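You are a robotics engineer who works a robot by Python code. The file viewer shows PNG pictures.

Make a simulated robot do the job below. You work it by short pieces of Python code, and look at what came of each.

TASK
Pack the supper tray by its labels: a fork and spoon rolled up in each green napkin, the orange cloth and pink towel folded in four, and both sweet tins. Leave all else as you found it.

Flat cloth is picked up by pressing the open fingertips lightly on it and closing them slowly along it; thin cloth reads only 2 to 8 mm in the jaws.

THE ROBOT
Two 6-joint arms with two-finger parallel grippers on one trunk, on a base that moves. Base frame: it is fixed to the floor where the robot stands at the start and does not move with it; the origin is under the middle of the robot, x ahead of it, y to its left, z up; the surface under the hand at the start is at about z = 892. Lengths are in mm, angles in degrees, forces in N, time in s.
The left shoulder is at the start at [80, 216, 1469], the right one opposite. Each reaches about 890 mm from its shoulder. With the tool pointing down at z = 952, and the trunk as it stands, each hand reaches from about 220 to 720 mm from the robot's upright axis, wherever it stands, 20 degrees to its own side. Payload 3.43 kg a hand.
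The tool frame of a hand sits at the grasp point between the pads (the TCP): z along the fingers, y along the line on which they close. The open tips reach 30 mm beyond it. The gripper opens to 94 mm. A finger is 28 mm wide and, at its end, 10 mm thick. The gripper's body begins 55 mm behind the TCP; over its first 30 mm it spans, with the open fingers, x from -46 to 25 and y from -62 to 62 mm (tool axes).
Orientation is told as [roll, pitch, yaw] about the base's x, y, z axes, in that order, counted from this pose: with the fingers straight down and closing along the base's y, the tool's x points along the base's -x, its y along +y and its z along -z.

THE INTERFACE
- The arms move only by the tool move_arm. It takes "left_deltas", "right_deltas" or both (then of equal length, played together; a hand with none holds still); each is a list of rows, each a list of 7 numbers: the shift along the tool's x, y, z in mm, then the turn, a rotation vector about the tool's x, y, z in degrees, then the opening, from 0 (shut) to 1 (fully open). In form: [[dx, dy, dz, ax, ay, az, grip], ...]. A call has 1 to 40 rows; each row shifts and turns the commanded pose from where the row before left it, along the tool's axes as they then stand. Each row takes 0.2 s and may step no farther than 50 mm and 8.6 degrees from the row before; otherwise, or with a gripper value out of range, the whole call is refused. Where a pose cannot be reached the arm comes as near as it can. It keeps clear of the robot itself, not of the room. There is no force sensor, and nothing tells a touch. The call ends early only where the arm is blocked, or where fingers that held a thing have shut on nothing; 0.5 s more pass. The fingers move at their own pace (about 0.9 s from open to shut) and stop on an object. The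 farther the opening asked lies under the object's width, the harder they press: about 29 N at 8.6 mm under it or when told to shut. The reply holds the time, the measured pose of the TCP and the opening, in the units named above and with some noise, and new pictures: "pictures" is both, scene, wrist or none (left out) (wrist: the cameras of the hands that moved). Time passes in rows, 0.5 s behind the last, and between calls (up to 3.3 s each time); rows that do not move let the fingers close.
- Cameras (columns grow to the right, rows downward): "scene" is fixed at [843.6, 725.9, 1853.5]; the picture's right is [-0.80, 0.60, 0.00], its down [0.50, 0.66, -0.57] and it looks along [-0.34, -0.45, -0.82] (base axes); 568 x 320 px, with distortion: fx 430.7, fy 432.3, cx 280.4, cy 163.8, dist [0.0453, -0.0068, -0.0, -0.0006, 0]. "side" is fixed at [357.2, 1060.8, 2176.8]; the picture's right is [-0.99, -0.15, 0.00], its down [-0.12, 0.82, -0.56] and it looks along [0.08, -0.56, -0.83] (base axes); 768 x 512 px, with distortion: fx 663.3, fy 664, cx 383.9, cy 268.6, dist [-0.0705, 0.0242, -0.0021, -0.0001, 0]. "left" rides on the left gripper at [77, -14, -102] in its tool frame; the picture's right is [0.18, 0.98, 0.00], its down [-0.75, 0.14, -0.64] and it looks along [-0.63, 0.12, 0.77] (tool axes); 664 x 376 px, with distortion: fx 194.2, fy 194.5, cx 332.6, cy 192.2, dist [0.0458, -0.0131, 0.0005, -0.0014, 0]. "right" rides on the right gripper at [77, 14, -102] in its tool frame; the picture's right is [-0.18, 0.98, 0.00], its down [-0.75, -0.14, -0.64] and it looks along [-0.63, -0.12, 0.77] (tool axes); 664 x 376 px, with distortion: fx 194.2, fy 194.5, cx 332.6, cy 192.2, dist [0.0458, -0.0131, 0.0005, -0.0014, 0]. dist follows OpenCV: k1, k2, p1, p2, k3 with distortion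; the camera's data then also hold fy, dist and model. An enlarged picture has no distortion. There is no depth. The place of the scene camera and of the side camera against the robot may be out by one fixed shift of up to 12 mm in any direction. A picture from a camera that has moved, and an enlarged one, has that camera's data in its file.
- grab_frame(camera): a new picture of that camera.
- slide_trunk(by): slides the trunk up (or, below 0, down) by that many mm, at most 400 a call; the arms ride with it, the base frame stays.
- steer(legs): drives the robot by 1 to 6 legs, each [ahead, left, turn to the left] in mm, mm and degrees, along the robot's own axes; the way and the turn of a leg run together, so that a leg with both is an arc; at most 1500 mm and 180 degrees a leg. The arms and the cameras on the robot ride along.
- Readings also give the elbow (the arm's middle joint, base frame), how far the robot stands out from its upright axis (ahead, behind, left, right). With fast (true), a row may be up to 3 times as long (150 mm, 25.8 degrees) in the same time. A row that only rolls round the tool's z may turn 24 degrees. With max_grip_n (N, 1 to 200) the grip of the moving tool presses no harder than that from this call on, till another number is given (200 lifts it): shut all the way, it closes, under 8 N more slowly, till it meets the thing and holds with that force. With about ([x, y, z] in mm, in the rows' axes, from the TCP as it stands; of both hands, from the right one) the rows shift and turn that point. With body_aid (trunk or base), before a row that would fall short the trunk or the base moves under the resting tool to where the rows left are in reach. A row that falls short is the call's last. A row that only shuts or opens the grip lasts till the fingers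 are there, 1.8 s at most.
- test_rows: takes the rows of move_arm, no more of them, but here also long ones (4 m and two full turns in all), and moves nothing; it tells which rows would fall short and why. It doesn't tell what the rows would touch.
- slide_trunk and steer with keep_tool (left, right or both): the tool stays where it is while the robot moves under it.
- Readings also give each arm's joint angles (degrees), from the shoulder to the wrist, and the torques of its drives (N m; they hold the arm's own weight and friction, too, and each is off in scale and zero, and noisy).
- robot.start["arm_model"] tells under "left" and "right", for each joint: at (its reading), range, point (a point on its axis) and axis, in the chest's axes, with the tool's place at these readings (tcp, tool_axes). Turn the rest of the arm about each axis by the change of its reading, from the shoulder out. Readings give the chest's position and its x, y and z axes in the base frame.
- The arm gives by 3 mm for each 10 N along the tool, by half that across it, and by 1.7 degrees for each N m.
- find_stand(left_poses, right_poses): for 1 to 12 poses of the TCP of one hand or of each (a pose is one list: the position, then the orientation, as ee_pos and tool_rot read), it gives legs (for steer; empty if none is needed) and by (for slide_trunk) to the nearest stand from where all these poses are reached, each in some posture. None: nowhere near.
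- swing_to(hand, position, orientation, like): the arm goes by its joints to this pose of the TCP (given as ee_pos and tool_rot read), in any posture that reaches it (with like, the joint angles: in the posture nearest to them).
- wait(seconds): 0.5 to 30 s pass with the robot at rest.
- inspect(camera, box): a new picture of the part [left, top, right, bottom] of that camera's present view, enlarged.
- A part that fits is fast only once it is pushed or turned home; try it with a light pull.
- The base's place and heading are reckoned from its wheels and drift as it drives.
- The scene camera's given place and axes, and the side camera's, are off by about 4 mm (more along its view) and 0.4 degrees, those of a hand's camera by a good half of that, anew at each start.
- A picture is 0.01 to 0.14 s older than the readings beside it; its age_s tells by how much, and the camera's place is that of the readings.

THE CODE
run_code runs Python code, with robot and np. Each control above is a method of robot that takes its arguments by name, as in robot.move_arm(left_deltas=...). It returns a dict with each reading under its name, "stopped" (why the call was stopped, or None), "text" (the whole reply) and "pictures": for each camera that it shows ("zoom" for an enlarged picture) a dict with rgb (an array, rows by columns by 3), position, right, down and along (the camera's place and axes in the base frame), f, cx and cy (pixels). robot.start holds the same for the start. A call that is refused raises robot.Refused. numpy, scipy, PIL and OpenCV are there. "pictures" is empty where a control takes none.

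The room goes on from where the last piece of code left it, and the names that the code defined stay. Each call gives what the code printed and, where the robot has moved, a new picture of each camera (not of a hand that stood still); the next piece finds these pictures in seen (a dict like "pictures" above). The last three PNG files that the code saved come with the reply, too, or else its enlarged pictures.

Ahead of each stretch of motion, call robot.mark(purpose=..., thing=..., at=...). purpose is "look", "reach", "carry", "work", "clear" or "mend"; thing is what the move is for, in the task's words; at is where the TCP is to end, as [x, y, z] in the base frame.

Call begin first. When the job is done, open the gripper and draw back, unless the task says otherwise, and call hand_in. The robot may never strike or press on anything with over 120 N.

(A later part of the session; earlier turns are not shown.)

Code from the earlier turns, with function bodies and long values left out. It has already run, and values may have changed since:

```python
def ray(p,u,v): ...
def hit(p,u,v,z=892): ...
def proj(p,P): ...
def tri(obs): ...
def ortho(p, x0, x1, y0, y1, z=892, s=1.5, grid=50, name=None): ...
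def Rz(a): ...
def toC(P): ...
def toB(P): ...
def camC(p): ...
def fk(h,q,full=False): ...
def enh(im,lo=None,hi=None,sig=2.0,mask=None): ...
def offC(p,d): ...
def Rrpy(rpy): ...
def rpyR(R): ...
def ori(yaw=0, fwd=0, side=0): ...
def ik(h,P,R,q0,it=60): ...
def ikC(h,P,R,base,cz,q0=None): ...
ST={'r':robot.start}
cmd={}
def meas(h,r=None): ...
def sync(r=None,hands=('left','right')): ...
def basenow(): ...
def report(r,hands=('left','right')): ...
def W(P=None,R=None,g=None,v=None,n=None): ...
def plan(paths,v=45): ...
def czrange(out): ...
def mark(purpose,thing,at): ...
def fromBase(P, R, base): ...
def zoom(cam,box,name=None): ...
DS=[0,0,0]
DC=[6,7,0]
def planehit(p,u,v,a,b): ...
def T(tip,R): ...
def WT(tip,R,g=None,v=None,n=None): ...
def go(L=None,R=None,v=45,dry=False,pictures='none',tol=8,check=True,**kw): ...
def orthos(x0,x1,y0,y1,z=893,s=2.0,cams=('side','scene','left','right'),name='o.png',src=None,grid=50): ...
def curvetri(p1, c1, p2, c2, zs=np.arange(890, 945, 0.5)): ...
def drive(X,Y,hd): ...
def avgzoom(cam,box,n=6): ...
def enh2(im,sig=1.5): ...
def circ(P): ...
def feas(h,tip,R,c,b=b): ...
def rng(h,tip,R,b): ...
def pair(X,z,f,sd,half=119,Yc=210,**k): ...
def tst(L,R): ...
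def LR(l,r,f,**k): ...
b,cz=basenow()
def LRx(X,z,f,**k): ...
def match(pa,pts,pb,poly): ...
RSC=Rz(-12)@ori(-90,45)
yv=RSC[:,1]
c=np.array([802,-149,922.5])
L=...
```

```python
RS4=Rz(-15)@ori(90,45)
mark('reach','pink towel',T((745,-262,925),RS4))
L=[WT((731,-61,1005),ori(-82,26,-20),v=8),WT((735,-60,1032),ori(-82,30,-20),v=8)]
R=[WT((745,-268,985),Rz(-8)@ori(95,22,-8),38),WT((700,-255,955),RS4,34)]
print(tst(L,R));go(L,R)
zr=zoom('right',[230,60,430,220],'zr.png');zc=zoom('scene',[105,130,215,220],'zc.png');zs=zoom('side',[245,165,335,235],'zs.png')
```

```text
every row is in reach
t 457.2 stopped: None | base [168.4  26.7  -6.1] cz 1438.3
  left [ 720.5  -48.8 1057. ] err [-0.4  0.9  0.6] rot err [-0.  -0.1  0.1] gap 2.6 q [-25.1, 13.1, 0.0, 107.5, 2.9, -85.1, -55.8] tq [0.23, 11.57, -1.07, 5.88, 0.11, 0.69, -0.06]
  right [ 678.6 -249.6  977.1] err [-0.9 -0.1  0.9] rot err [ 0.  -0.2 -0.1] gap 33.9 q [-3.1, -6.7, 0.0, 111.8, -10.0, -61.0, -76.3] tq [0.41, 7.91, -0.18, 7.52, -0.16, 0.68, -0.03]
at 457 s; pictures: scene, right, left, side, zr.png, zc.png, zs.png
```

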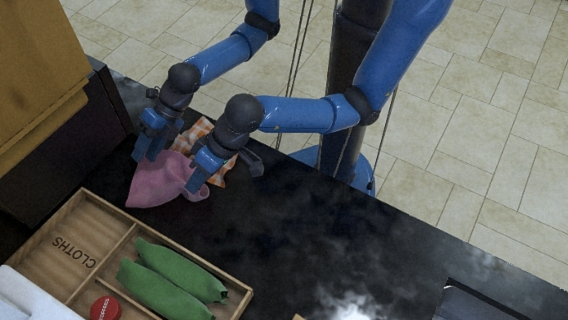

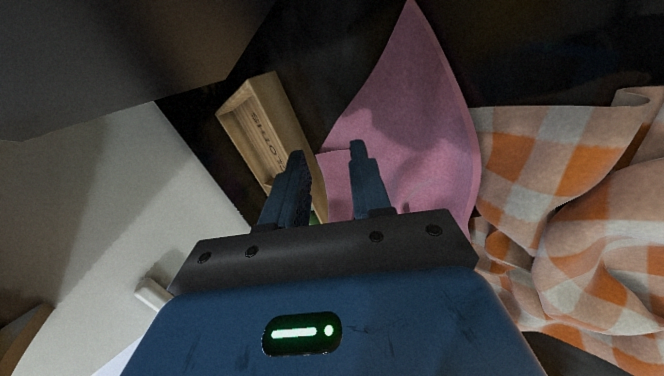

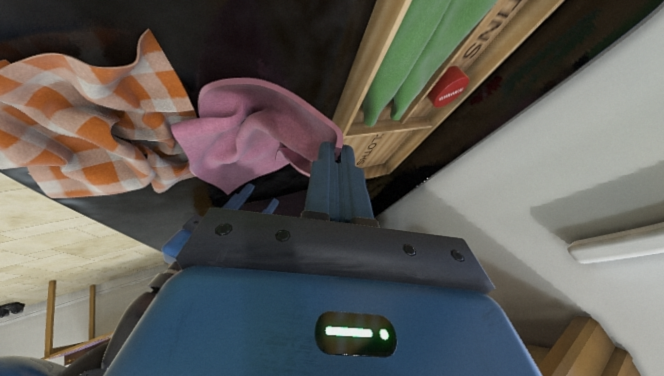

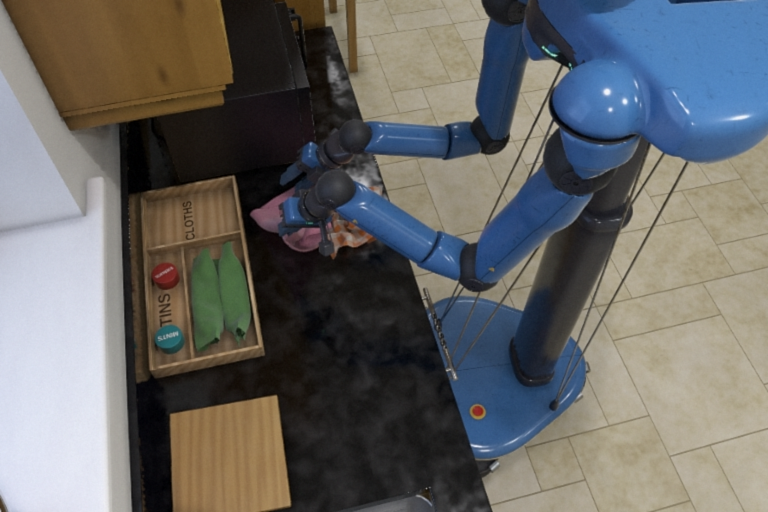

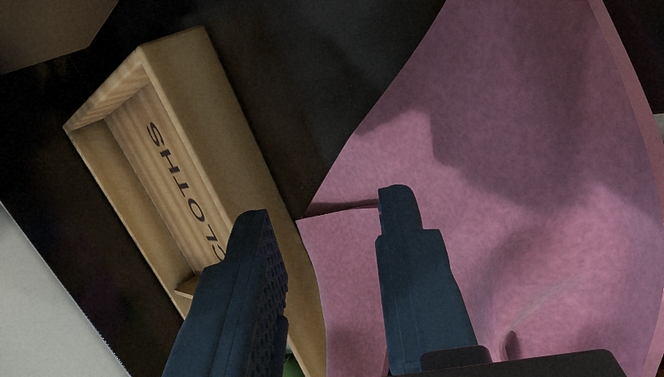

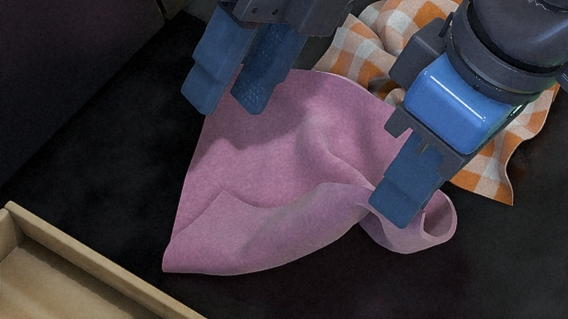

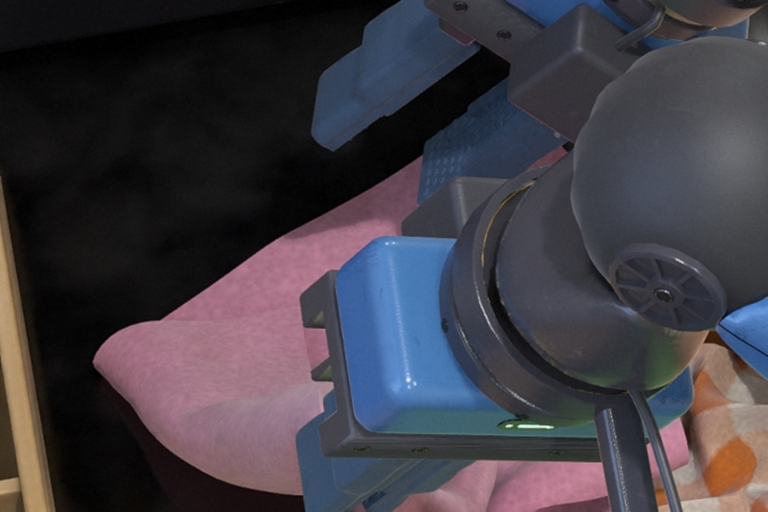

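```python
zl=zoom('left',[210,110,330,210],'zl.png')
pl=camC(zl);pr=camC(zr);pc=offC(zc,DC);ps=offC(zs,DS)
print('P2',tri([(pc,220,193),(ps,300,311)]),hit(pc,220,193,900))
for uv in [(235,200),(250,207),(275,208),(300,197),(322,183)]:
    print(uv,[hit(pc,*uv,z).round(0) for z in (900,920,940,960)])
orthos(560,850,-340,0,900,3,cams=('side','scene'),grid=20,name='o18.png')
```

```text
P2 (array([ 738.6, -247.2,  894.5]), [2.0, 2.0]) [ 739.1 -245.9  900. ]
(235, 200) [array([ 738., -233.,  900.]), array([ 745., -220.,  920.]), array([ 752., -207.,  940.]), array([ 758., -195.,  960.])]
(250, 207) [array([ 737., -219.,  900.]), array([ 744., -207.,  920.]), array([ 751., -195.,  940.]), array([ 757., -183.,  960.])]
(275, 208) [array([ 728., -203.,  900.]), array([ 735., -191.,  920.]), array([ 742., -179.,  940.]), array([ 749., -167.,  960.])]
(300, 197) [array([ 712., -194.,  900.]), array([ 719., -182.,  920.]), array([ 726., -170.,  940.]), array([ 734., -159.,  960.])]
(322, 183) [array([ 694., -188.,  900.]), array([ 702., -176.,  920.]), array([ 709., -164.,  940.]), array([ 717., -153.,  960.])]
at 457 s; pictures: zl.png
```

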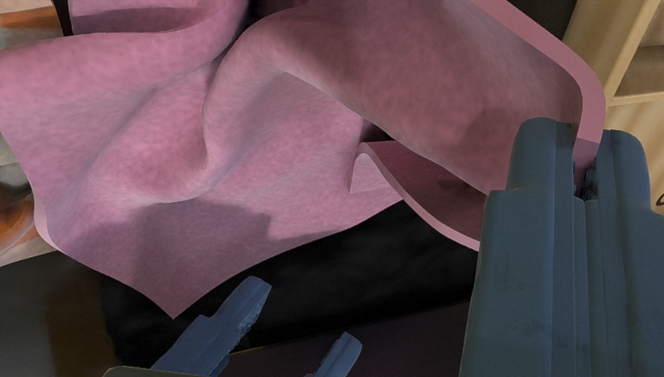

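```python
print('P2',tri([(pc,220,193),(ps,300,311),(pl,351,191)]))
match(pl,[(353,170),(357,152),(366,147),(385,168),(405,195),(440,226)],pc,[(220,193),(235,200),(250,207),(275,208),(300,197),(322,183),(360,186)])
print('P1',tri([(pl,175,318),(camC(robot.grab_frame(camera='right')['pictures']['right']),410,-3)]),hit(pl,175,318,897))
```

```text
P2 (array([ 739.3, -245.6,  896.4]), [2.4, 1.8, 0.8])
(353, 170) (array([ 737.9, -221.2,  901.8]), [0.0, 0.0])
(357, 152) (array([ 734.1, -194.5,  913.7]), [1.0, 1.0])
(366, 147) (array([ 736.1, -190.9,  916.2]), [2.7, 2.7])
(385, 168) (array([ 739.8, -184. ,  931. ]), [0.8, 0.8])
(405, 195) (array([ 748.9, -197.9,  934.9]), [0.0, 0.0])
(440, 226) (array([ 756.5, -193. ,  955.5]), [0.0, 0.0])
P1 (array([ 651.3, -326.3,  902.3]), [0.1, 0.1]) [ 651.  -336.5  897. ]
at 457 s; pictures: none, as the robot has not moved
```

```python
mark('work','pink towel',(690,20,1255))
r=robot.slide_trunk(by=1505-basenow()[1]);sync(r);report(r);cmd['left'][2]=0;cmd['right'][2]=34/94
L=[WT((732,-30,1170),ori(-86,45,-20),v=24),WT((725,25,1240),ori(-90,58,-20),v=24)]
print(tst(L,None));go(L)
zr=zoom('right',[0,0,664,376],'zr.png');zc=zoom('scene',[110,90,290,260],'zc.png');zs=zoom('side',[230,150,370,310],'zs.png')
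```

```text
t 458.8 stopped: None | base [168.4  26.8  -6.1] cz 1504.6
  left [ 720.9  -48.9 1123.4] err [0. 0. 0.] rot err [0. 0. 0.] gap 2.6 q [-25.0, 13.2, 0.0, 107.4, 3.0, -85.1, -55.8] tq [0.19, 11.97, -1.08, 6.77, 0.13, 0.65, -0.05]
  right [ 678.8 -250.1 1042.6] err [0. 0. 0.] rot err [0. 0. 0.] gap 33.9 q [-3.0, -6.6, 0.0, 111.7, -9.9, -61.0, -76.4] tq [0.34, 7.5, -0.09, 7.98, -0.16, 0.69, -0.04]
every row is in reach
t 461.3 stopped: None | base [168.4  26.8  -6.1] cz 1504.6
  left [ 701.6   34.7 1254.9] err [ 0.5 -0.6 -0. ] rot err [0.1 0.1 0. ] gap 2.6 q [-19.7, 3.0, 0.0, 135.3, -2.1, -78.2, -76.4] tq [-0.38, 8.05, -1.16, 5.49, -0.07, 1.21, -0.18]
at 462 s; pictures: scene, right, left, side, zr.png, zc.png, zs.png
```

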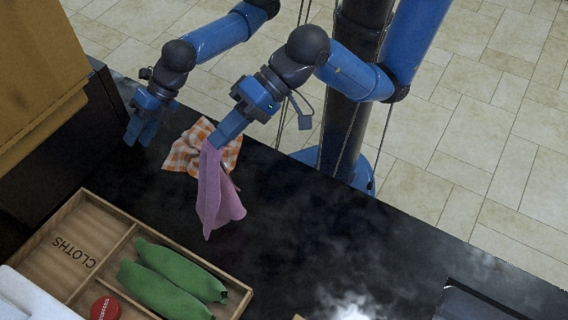

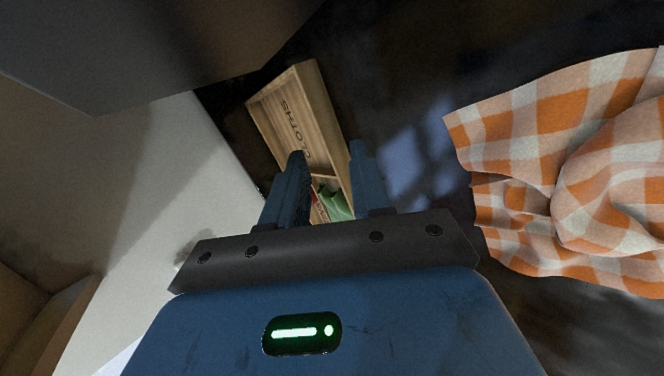

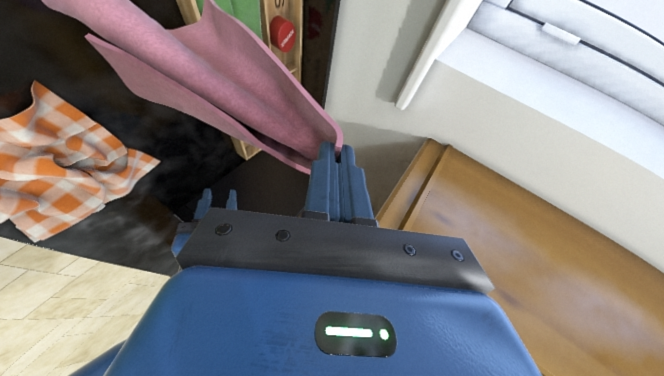

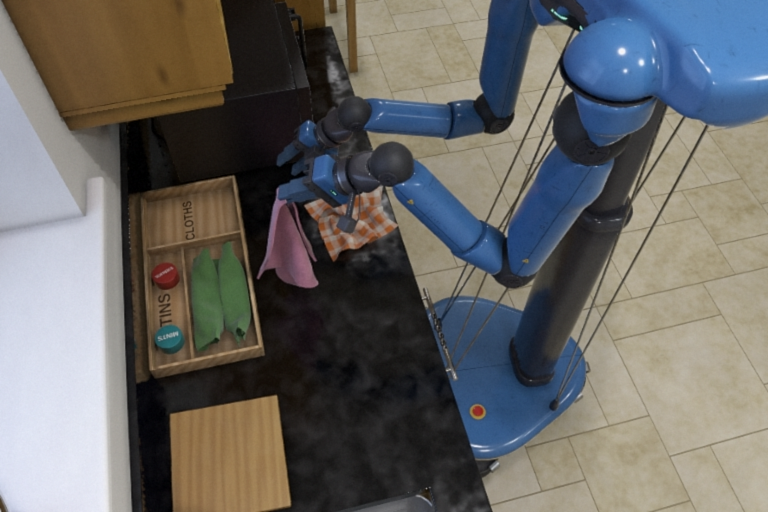

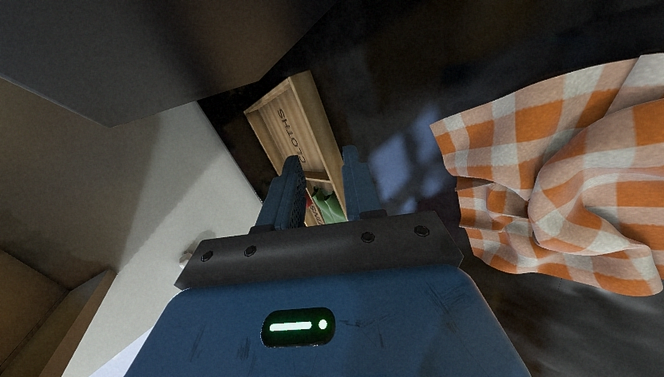

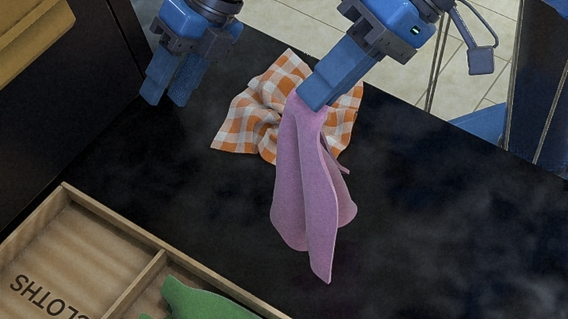

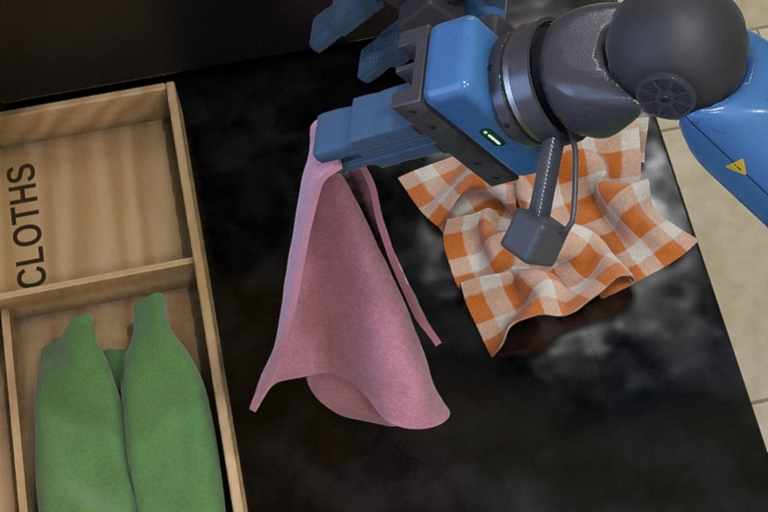

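```python
zl=zoom('left',[30,0,345,190],'zl.png');zc=zoom('scene',[185,150,275,245],'zc.png');zs=zoom('side',[255,185,345,295],'zs.png')
pl=camC(zl);pc=offC(zc,DC);ps=offC(zs,DS)
```

```text
at 466 s; pictures: zl.png, zc.png, zs.png
```

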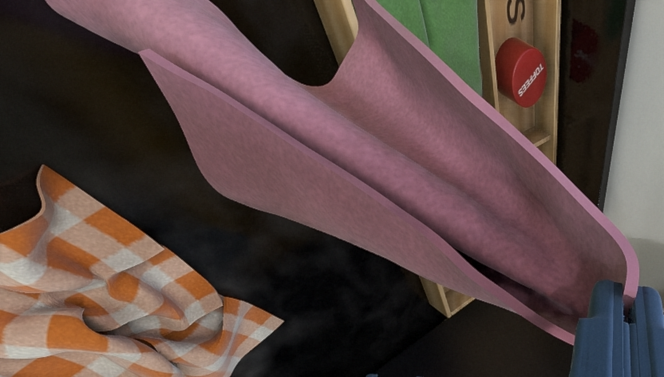

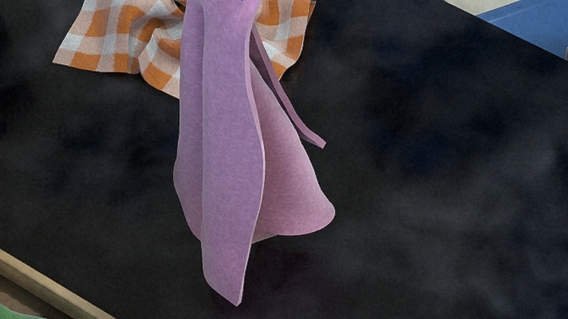

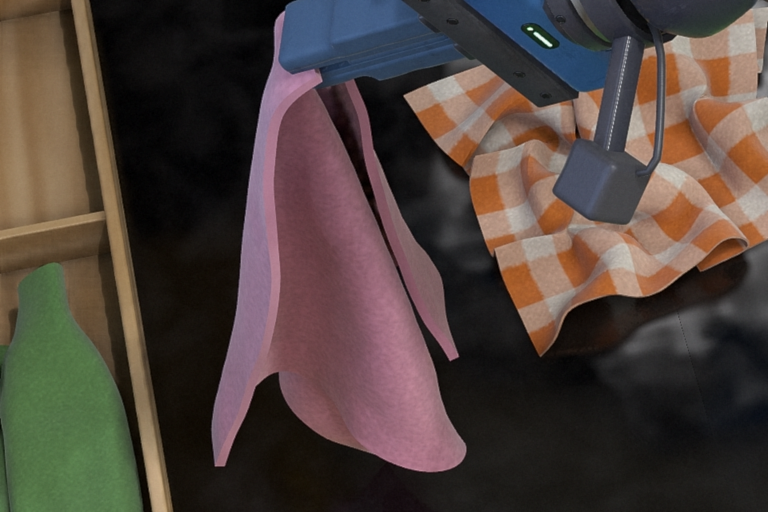

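```python
print('P2',tri([(pl,142,52),(pc,324,145),(ps,454,359)]))
print('P4',tri([(pc,238,305),(ps,220,466)]))
print('far hem');match(pl,[(180,72),(220,95),(280,133),(350,178),(430,230)],ps,[(454,359),(432,325),(410,280),(388,230),(372,170),(360,120),(350,85)])
print('right hem');match(pl,[(160,85),(180,125),(200,168),(218,192)],ps,[(457,357),(448,325),(441,280),(425,252)])
print('lobe',tri([(pc,334,210),(ps,465,450)]))
```

```text
P2 (array([ 686.1,   41.4, 1031.9]), [2.3, 1.6, 2.9])
P4 (array([797.5,  45.8, 994.3]), [0.0, 0.0])
far hem
(180, 72) (array([ 688.1,   44.9, 1053.7]), [0.0, 0.0])
(220, 95) (array([ 692.4,   41. , 1066.2]), [0.0, 0.0])
(280, 133) (array([ 697.6,   35.3, 1089. ]), [0.1, 0.1])
(350, 178) (array([ 703.2,   29.2, 1118.7]), [0.1, 0.1])
(430, 230) (array([ 706. ,   27.8, 1160.5]), [0.0, 0.0])
right hem
(160, 85) (array([ 683.4,   34.6, 1035.6]), [0.0, 0.0])
(180, 125) (array([ 683.3,   12.2, 1019.8]), [0.1, 0.1])
(200, 168) (array([ 682. ,  -17.4, 1001.4]), [0.1, 0.1])
(218, 192) (array([ 681.8,  -31.6, 1001.2]), [0.0, 0.0])
lobe (array([688.8,  41.9, 954.5]), [5.3, 5.3])
at 466 s; pictures: none, as the robot has not moved
```

```python
RLh=cmd['left'][1].copy()
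L=[WT((735,80,1243),Rz(40)@RLh,v=24),WT((745,125,1245),Rz(80)@RLh,v=24)]
RG=Rz(10)@ori(180,70)
for yw in (0,160,180):
    print(yw,rng('right',(715,90,1040),Rz(10)@ori(yw,70),b),ikC('right',T((715,90,1040),Rz(10)@ori(yw,70)),Rz(10)@ori(yw,70),b,1505)[0].round(0))
print(tst(L,None))
q,e,pts=ikC('left',L[-1]['P'],L[-1]['R'],b,1505);print(q.round(0),e,pts[3].round(0),pts[5].round(0))
```

```text
0 (1160, 1510) [-48.   2.   0.  90. -53. -39.  58.]
160 None [-48.   2.   0.  91. -53. -39. 172.]
180 None [-48.   2.   0.  90. -53. -39. 172.]
every row is in reach
[ -31.   25.    0.  104.  -68. -111.  -21.] 0.12098157476361196 [ 418.  119. 1192.] [ 633.  -46. 1362.]
at 468 s; pictures: scene, side
```

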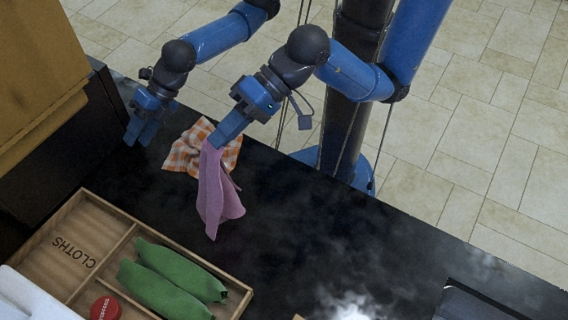

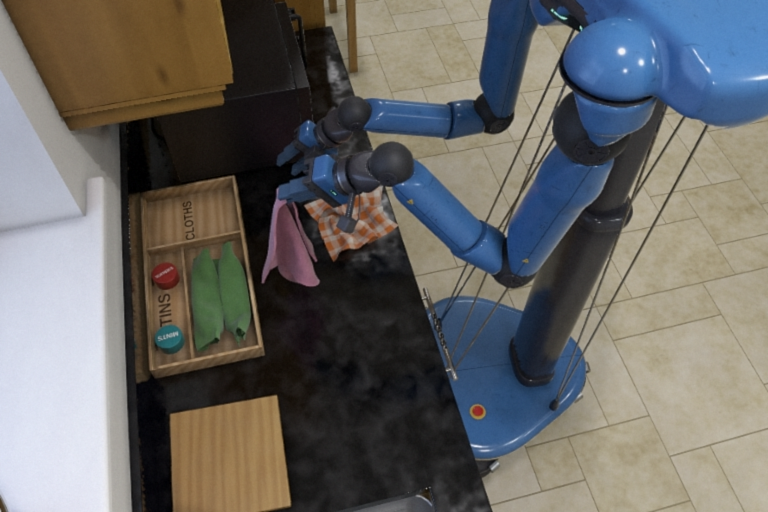

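```python
mark('reach','pink towel',(690,80,1045))
RG=Rz(8)@ori(0,74)
R=[WT((660,-130,1040),Rz(-4)@ori(45,60),44),WT((645,30,1045),RG,44)]
print(tst(L,R));go(L,R)
robot.wait(seconds=0.6)
zr=zoom('right',[180,40,480,260],'zr.png');zc=zoom('scene',[200,160,330,280],'zc.png');zs=zoom('side',[240,230,370,360],'zs.png')
```

```text
every row is in reach
t 471.5 stopped: None | base [168.5  26.7  -6.1] cz 1504.6
  left [ 731.7  103.3 1260.2] err [0.9 0.1 0.3] rot err [ 0.1  0.2 -0. ] gap 2.6 q [-31.6, 24.9, 0.0, 104.0, -68.2, -111.3, -21.9] tq [0.08, 13.54, -1.05, 5.17, -0.74, 0.55, -0.05]
  right [ 615.9   26.  1054.2] err [-0.6 -0.   0.9] rot err [-0.1  0.3  0.1] gap 45.0 q [-51.1, -12.7, 0.0, 103.8, -63.2, -40.6, 68.3] tq [0.67, 6.22, -0.07, 7.69, -0.76, 0.47, 0.03]
at 473 s; pictures: scene, right, left, side, zr.png, zc.png, zs.png
```

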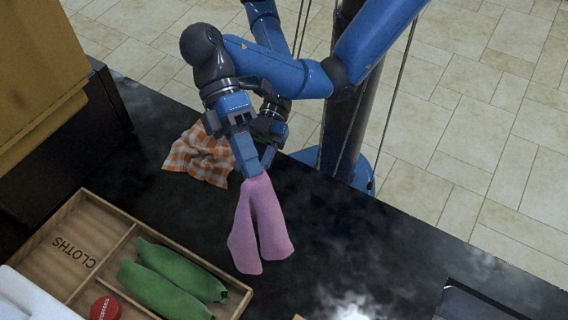

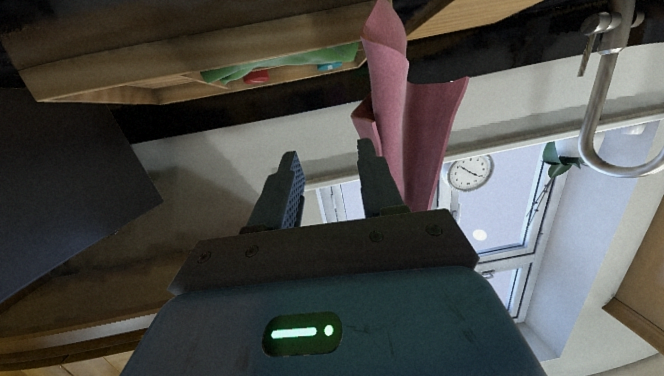

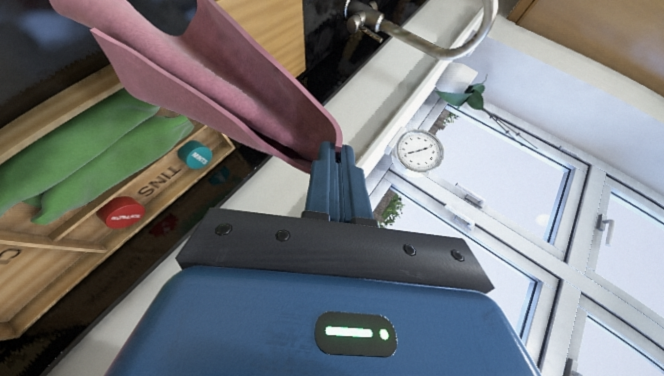

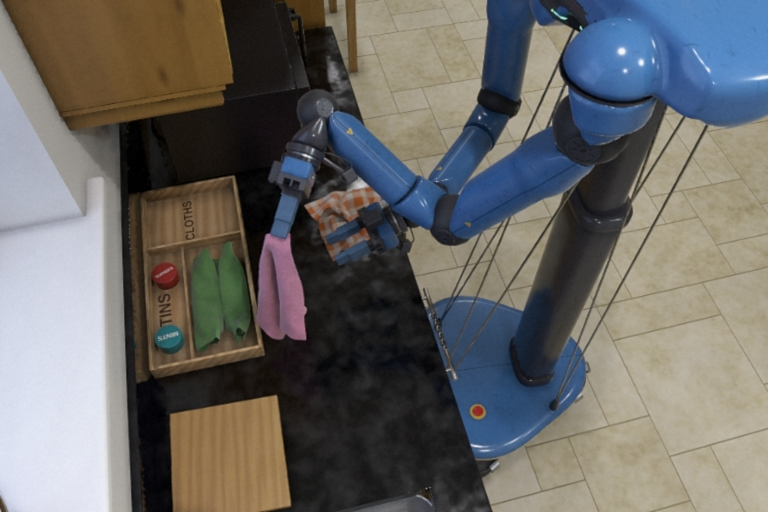

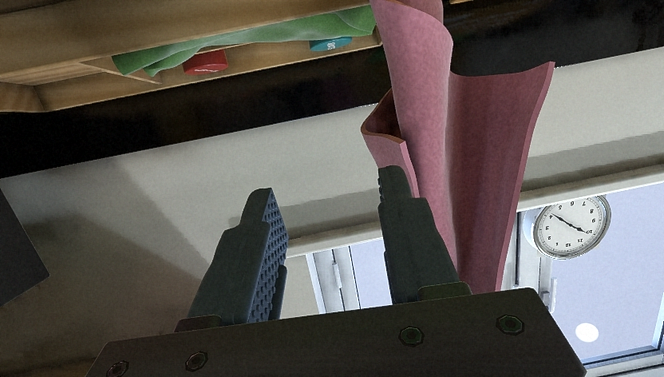

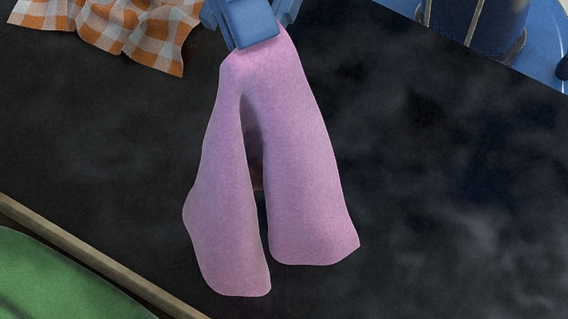

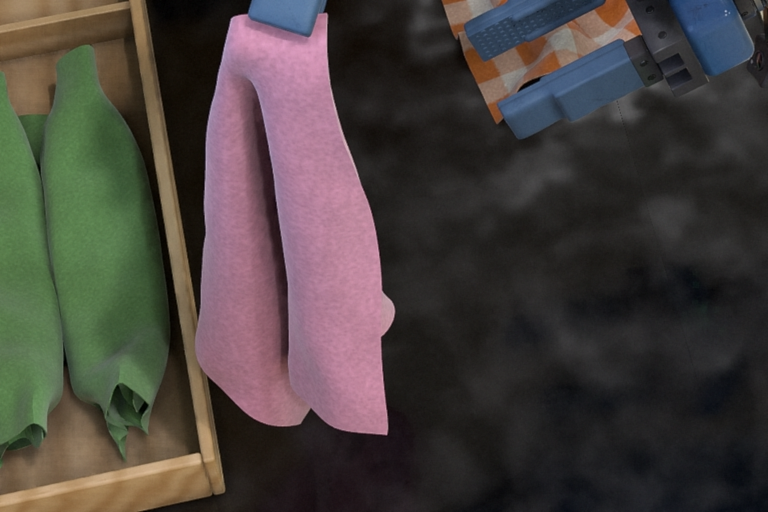

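```python
zr=zoom('right',[335,40,485,200],'zr.png');zl=zoom('left',[30,0,345,190],'zl.png')
pl=camC(zl);pr=camC(zr)
```

```text
at 476 s; pictures: zr.png, zl.png
```

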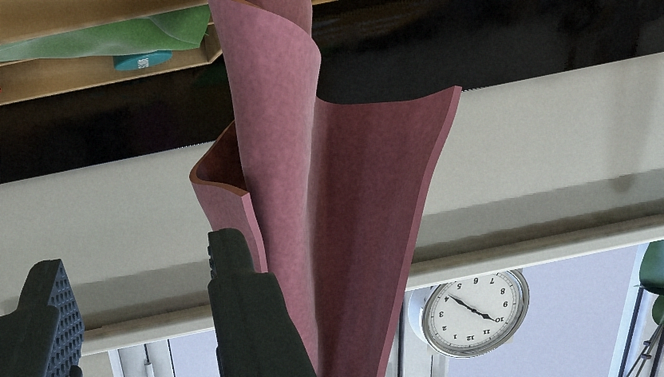

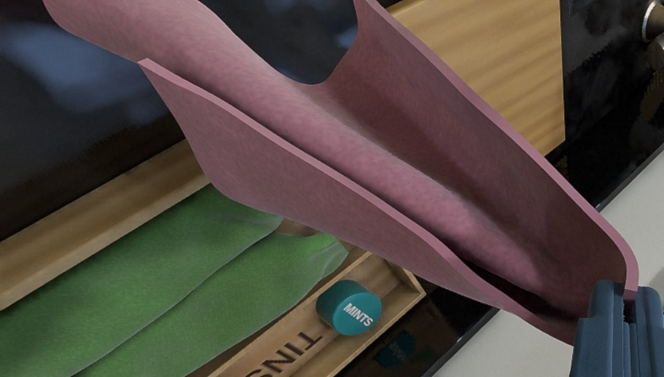

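```python
pc=offC(zc,DC);ps=offC(zs,DS)
print('P2',tri([(pl,142,62),(pr,246,195)]))
print('P4',tri([(pr,458,87),(ps,387,434),(pc,360,244)]))
print('far hem');match(pr,[(250,215),(257,240),(263,265)],pl,[(142,62),(180,80),(220,103),(280,140),(350,185)])
print('right hem');match(pr,[(228,187),(205,181),(192,176)],pl,[(142,62),(160,95),(180,132),(200,168),(216,190),(250,205)])
print('lobe',tri([(pr,321,55),(ps,394,312)]),tri([(pr,321,55),(pl,60,25)]))
print('P4 hem');match(pr,[(447,120),(432,165),(415,230)],ps,[(387,434),(384,370),(381,300),(376,240),(360,180),(340,125)])
P,R=meas('right',ST['r']);print(P+30*R[:,2])
```

```text
P2 (array([ 724.3,   87.1, 1034.4]), [2.1, 2.1])
P4 (array([ 737.5,  200.4, 1004.2]), [4.4, 3.0, 1.8])
far hem
(250, 215) (array([ 720.3,   86.5, 1043.2]), [1.6, 1.6])
(257, 240) (array([ 715.1,   86.2, 1054.4]), [0.5, 0.5])
(263, 265) (array([ 712.1,   86.7, 1066. ]), [0.0, 0.0])
right hem
(228, 187) (array([ 746.1,   81.9, 1031. ]), [0.0, 0.0])
(205, 181) (array([ 769.4,   74.9, 1027.6]), [0.0, 0.0])
(192, 176) (array([ 780.7,   71.6, 1024.2]), [1.6, 1.6])
lobe (array([719.3, 120.3, 983.8]), [0.5, 0.5]) (array([717.1,  98.9, 986.2]), [19.2, 19.2])
P4 hem
(447, 120) (array([ 732.2,  187.2, 1018.9]), [0.0, 0.0])
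(432, 165) (array([ 729.8,  179.6, 1037.7]), [0.1, 0.1])
(415, 230) (array([ 726.4,  170.4, 1067.1]), [0.2, 0.2])
[ 644.4   30.  1045.8]
at 476 s; pictures: none, as the robot has not moved
```

```python
RG=Rz(-3)@ori(0,92)
R=[WT((694,80,1050),RG,28,v=22)]
print(tst(None,R));go(R=R)
zr=zoom('right',[255,70,405,200],'zr.png');zl=zoom('left',[30,0,345,190],'zl.png')
pl=camC(zl);pr=camC(zr)
```

```text
right hand would fall short: row 4 (row 4: the arm would meet the robot's body; short by 5.0 mm and 1.0 degrees; no clear posture reaches the last pose from here; it does with the base 71.0 mm ahead and 71.0 to the left; it does with the tool turned by [-5.0, 14.0, 0.0] degrees about the base axes; with body_aid the robot looks for a place from which the rows are in reach)
right hand would fall short: row 4 (row 4: the arm would meet the robot's body; short by 5.0 mm and 1.0 degrees; no clear posture reaches the last pose from here; it does with the base 71.0 mm ahead and 71.0 to the left; it does with the tool turned by [-5.0, 14.0, 0.0] degrees about the base axes; with body_aid the robot looks for a place from which the rows are in reach) {'right': [(0, 1109, 1509), (3, 1109, 1509), (4, 1109, 1509)]}
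Traceback (most recent call last):
  File "code182", line 3, in <module>
    print(tst(None,R));go(R=R)
                       ~~^^^^^
  File "code19", line 19, in go
    print(tx,czrange(out));raise RuntimeError('out of reach, nothing moved')
                           ^^^^^^^^^^^^^^^^^^^^^^^^^^^^^^^^^^^^^^^^^^^^^^^^^
RuntimeError: out of reach, nothing moved
at 476 s; pictures: scene, side
```

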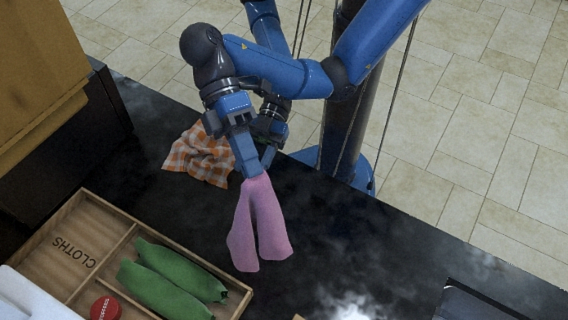

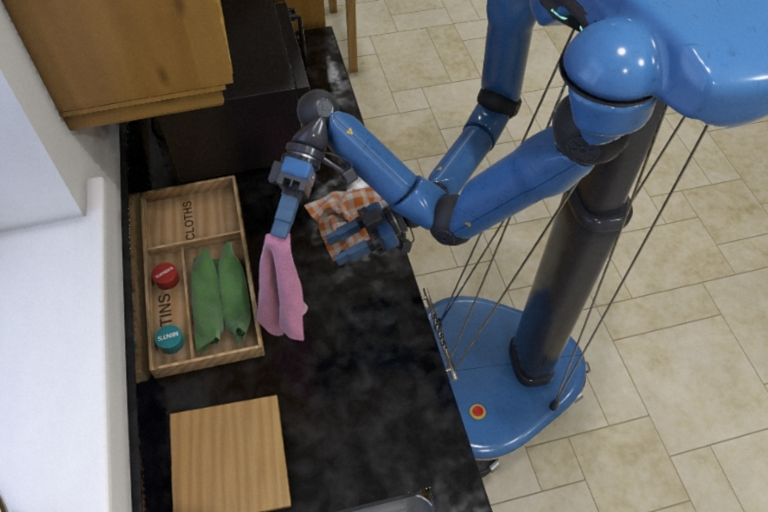

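```python
for az in (-3,3,8,14):
    for f in (84,88,92):
        RG=Rz(az)@ori(0,f);d=RG[:,2]
        print(az,f,tst(None,[WT(np.array([729,82,1050])-34*d,RG,28),WT((729,82,1050),RG)])[:110])
```

```text
-3 84 right hand would fall short: row 2 (row 2: the arm would meet the robot's body; short by 11.0 mm and 2.0 degre
-3 88 right hand would fall short: row 3 (row 3: the arm would meet the robot's body; short by 15.0 mm and 4.0 degre
-3 92 right hand would fall short: row 3 (row 3: the arm would meet the robot's body; short by 18.0 mm and 5.0 degre
3 84 every row is in reach
3 88 every row is in reach
3 92 every row is in reach
8 84 every row is in reach
8 88 every row is in reach
8 92 every row is in reach
14 84 every row is in reach
14 88 every row is in reach
14 92 every row is in reach
at 476 s; pictures: scene, side
```

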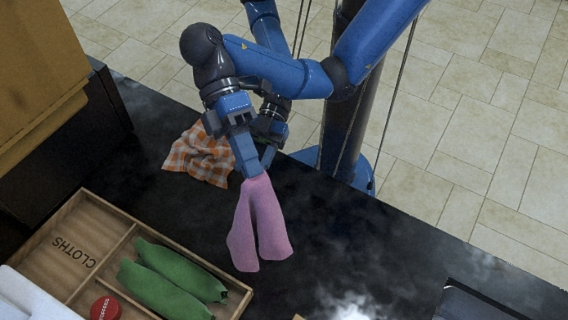

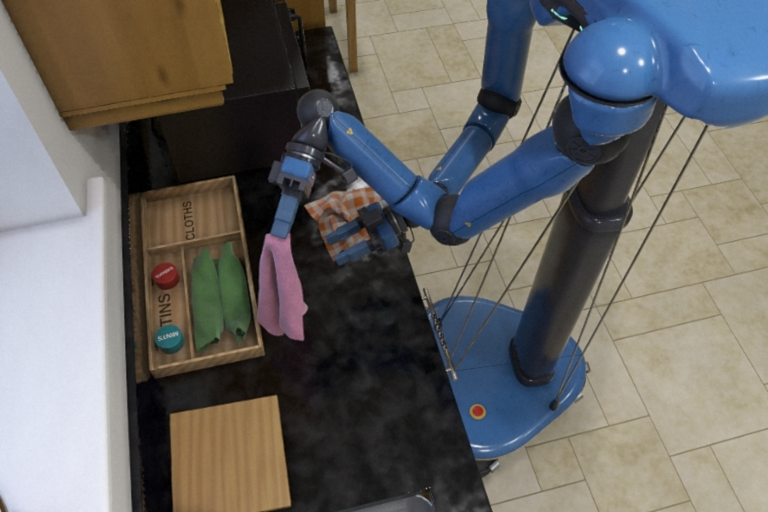

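```python
RG=Rz(4)@ori(0,91)
go(R=[WT((695,77,1049),RG,28,v=22)])
zr=zoom('right',[255,70,405,200],'zr.png');zl=zoom('left',[30,0,345,190],'zl.png')
pl=camC(zl);pr=camC(zr)
```

```text
t 477.8 stopped: None | base [168.5  26.7  -6.1] cz 1504.7
  right [ 664.4   74.  1049. ] err [-0.7 -0.9  0.5] rot err [-0.2  0.   0.2] gap 28.0 q [-53.6, 0.6, 0.0, 78.3, -102.7, -44.9, 106.6] tq [0.34, 9.11, -0.11, 7.88, -0.72, -0.32, -0.02]
at 478 s; pictures: scene, right, side, zr.png, zl.png
```

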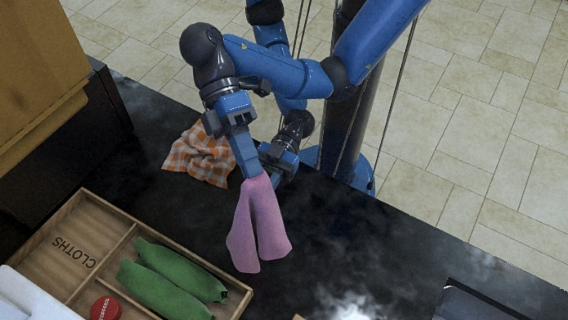

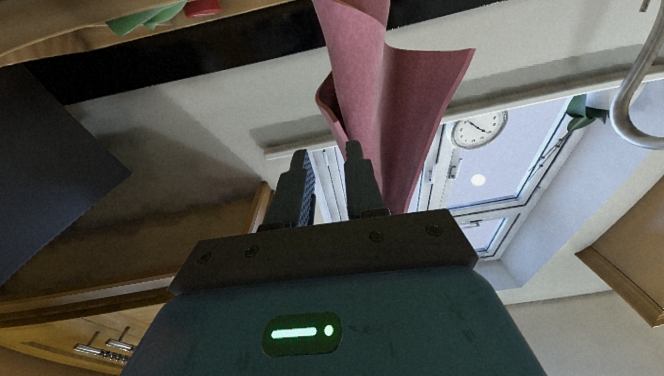

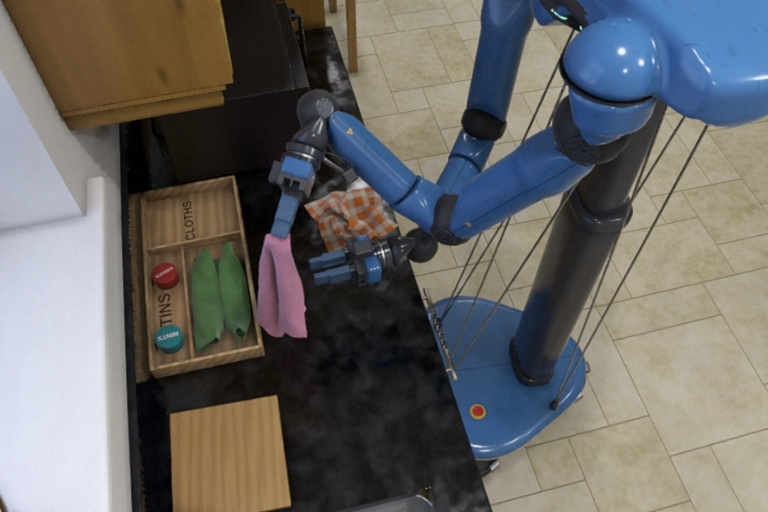

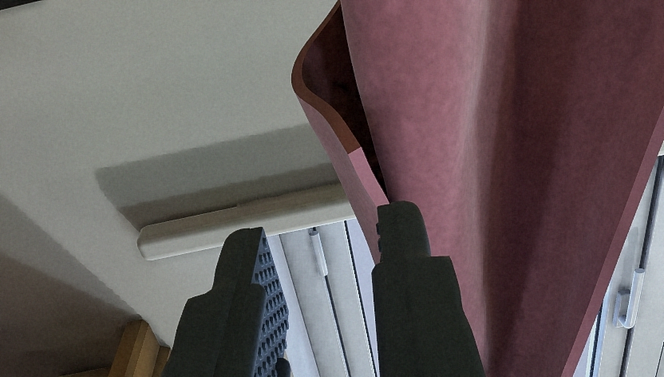

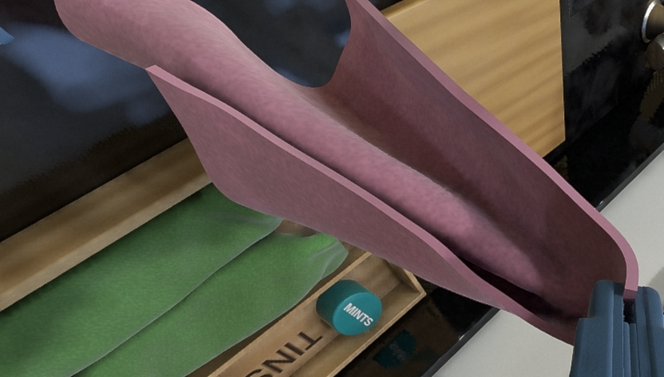

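```python
print('P2',tri([(pl,151,68),(pr,354,151)]))
match(pr,[(368,177),(380,198)],pl,[(151,68),(185,85),(220,104),(280,142),(350,187)])
P,R=meas('right',ST['r']);tip=P+30*R[:,2];print(tip,R[:,1])
for X in (718,724,730):
    o,r_=ray(pr,354,151);print('P2 at X',X,(o+r_*(X-o[0])/r_[0]).round(1),' lobe edge',(lambda o,r_:(o+r_*(X+12-o[0])/r_[0]).round(1))(*ray(pr,378,160)))
```

```text
P2 (array([ 725.8,   87.3, 1035.5]), [2.7, 2.7])
(368, 177) (array([ 722.6,   88.2, 1042.5]), [0.9, 0.9])
(380, 198) (array([ 722.1,   89.9, 1049.4]), [0.0, 0.0])
[ 694.3   76.2 1049.5] [-0.1  1.  -0. ]
P2 at X 718 [ 718.    84.4 1032.1]  lobe edge [ 730.    91.5 1041. ]
P2 at X 724 [ 724.    84.6 1034.4]  lobe edge [ 736.    91.9 1043.5]
P2 at X 730 [ 730.    84.8 1036.8]  lobe edge [ 742.    92.3 1046. ]
at 478 s; pictures: none, as the robot has not moved
```

```python
go(R=[WT((712,80.5,1047),RG,28,v=10),WT((735,81,1046),RG,28,v=8)])
zr=zoom('right',[270,90,390,190],'zr.png');zl=zoom('left',[30,0,345,190],'zl.png')
```

```text
t 480.2 stopped: None | base [168.4  26.7  -6.1] cz 1504.6
  right [ 704.    79.3 1046.7] err [-1.1  0.4  1.2] rot err [-0.2  0.1  0.2] gap 28.0 q [-49.7, 6.0, 0.0, 71.6, -105.8, -41.5, 109.8] tq [0.12, 10.85, -0.15, 7.69, -0.71, -0.53, -0.03]
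at 480 s; pictures: scene, right, side, zr.png, zl.png
```

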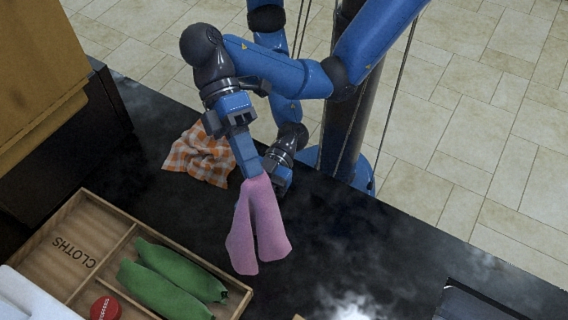

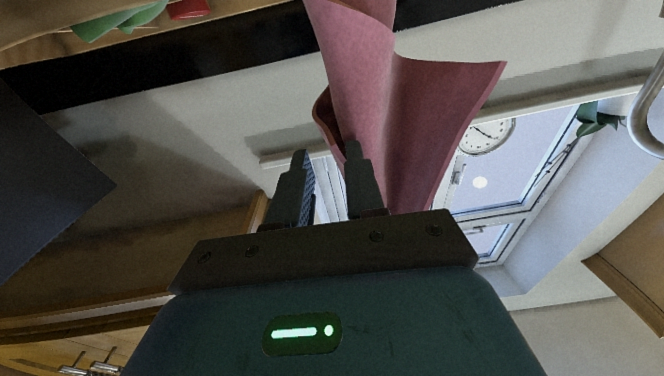

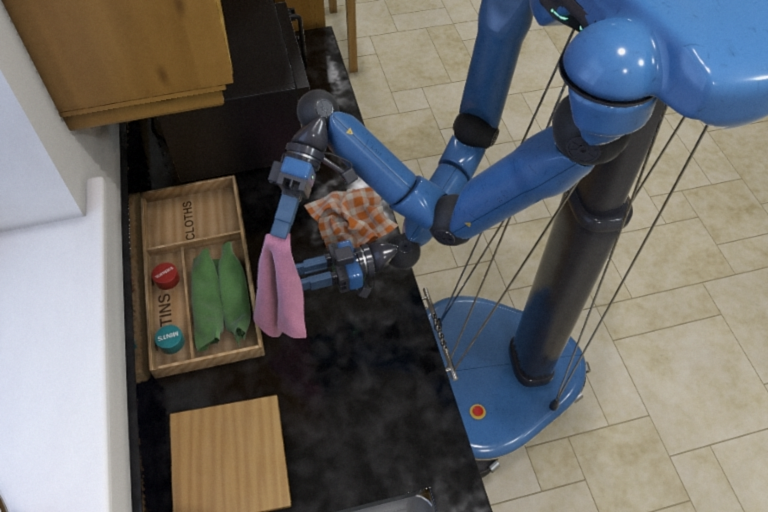

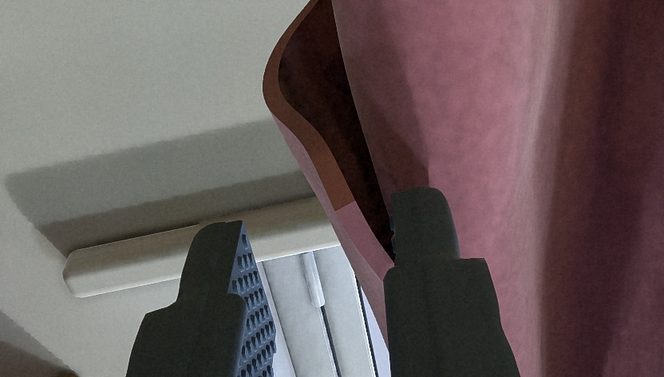

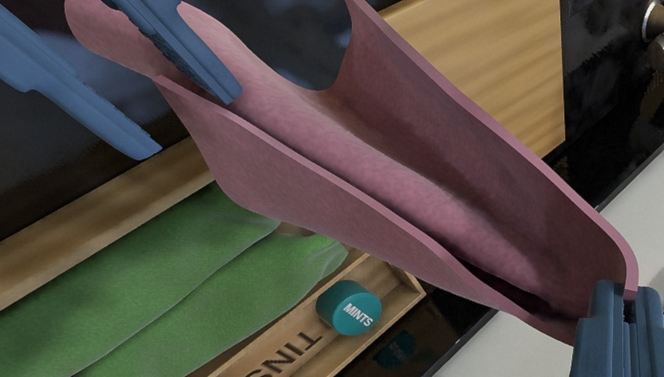

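```python
go(R=[WT((747,81,1045),RG,26,v=7),WT((748,84,1045),RG,12,n=2),W(g=0,n=1)],max_grip_n=200)
zr=zoom('right',[270,90,390,190],'zr.png');zl=zoom('left',[30,0,345,190],'zl.png')
```

```text
t 486.5 stopped: None | base [168.5  26.7  -6.1] cz 1504.6
  right [ 717.4   82.  1045.7] err [-0.7  0.1  1.2] rot err [-0.2  0.1  0.2] gap 3.0 q [-48.6, 8.1, 0.0, 68.8, -107.2, -40.7, 111.3] tq [0.27, 11.84, -0.13, 7.5, -0.74, -0.48, 0.02]
at 487 s; pictures: scene, right, side, zr.png, zl.png
```

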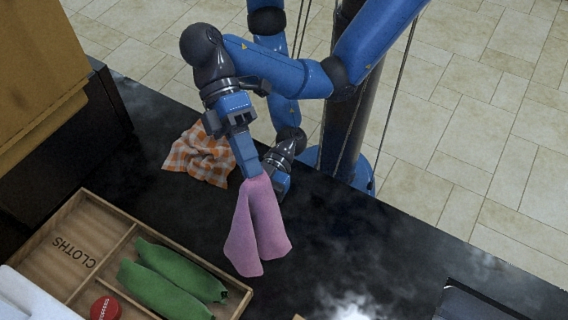

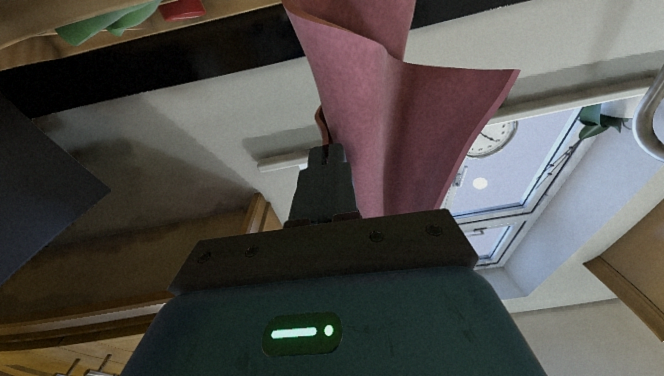

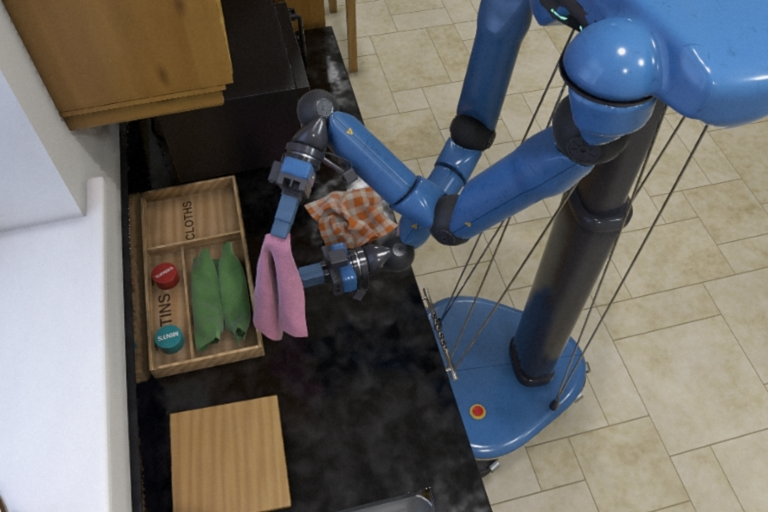

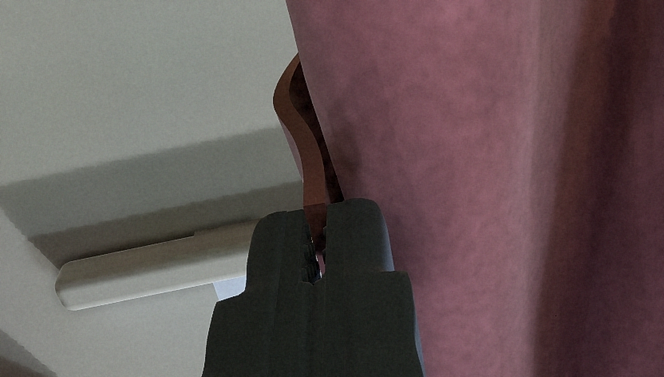

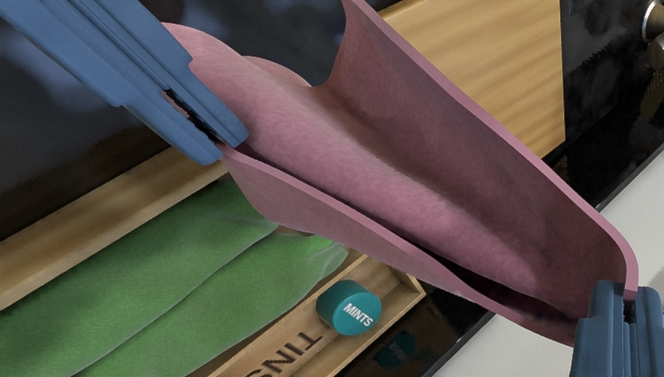

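```python
def dual(C,z,ang,f,half,sdl=0,sdr=0,zl=0,**k):
    # held edge centred at C, turned by ang from the Y axis; f = lean away from the robot
    Q=Rz(ang);C=np.array([C[0],C[1],z],float)
    return WT(C+Q@[0,half,zl],Q@ori(-90,f,sdl),**k),WT(C+Q@[0,-half,-zl],Q@ori(90,f,sdr),**k)
def gp(pts,**k): return go([p[0] for p in pts],[p[1] for p in pts],**k)
def tp(pts): return tst([p[0] for p in pts],[p[1] for p in pts])
mark('work','pink towel',(665,140,1185))
p1=(WT((715,185,1235),Rz(52)@RLh,v=24),WT((735,50,1085),Rz(12)@ori(42,78),v=24))
p2=dual((690,150),1180,25,58,102,sdl=-10,v=24)
print(tp([p1,p2]))
gp([p1,p2])
zc=zoom('scene',[200,150,380,290],'zc.png');zs=zoom('side',[250,210,400,380],'zs.png');zl=zoom('left',[0,0,400,230],'zl.png')
```

```text
every row is in reach
t 489.7 stopped: None | base [168.4  26.8  -6.1] cz 1504.7
  left [ 622.8  236.3 1196.5] err [ 0.8 -0.3  0.8] rot err [-0.   0.3  0.2] gap 2.6 q [-5.4, -21.3, 0.0, 146.1, -22.2, -70.5, -62.5] tq [-0.37, 1.78, -1.35, 6.36, -0.33, 0.76, -0.11]
  right [ 708.9   46.5 1197. ] err [-1.2 -0.3  1.1] rot err [0.4 0.1 0.1] gap 1.0 q [-33.4, 7.8, 0.0, 117.8, -2.0, -67.5, -87.7] tq [0.54, 11.91, -0.21, 7.05, -0.09, 1.07, 0.01]
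at 490 s; pictures: scene, right, left, side, zc.png, zs.png, zl.png
```

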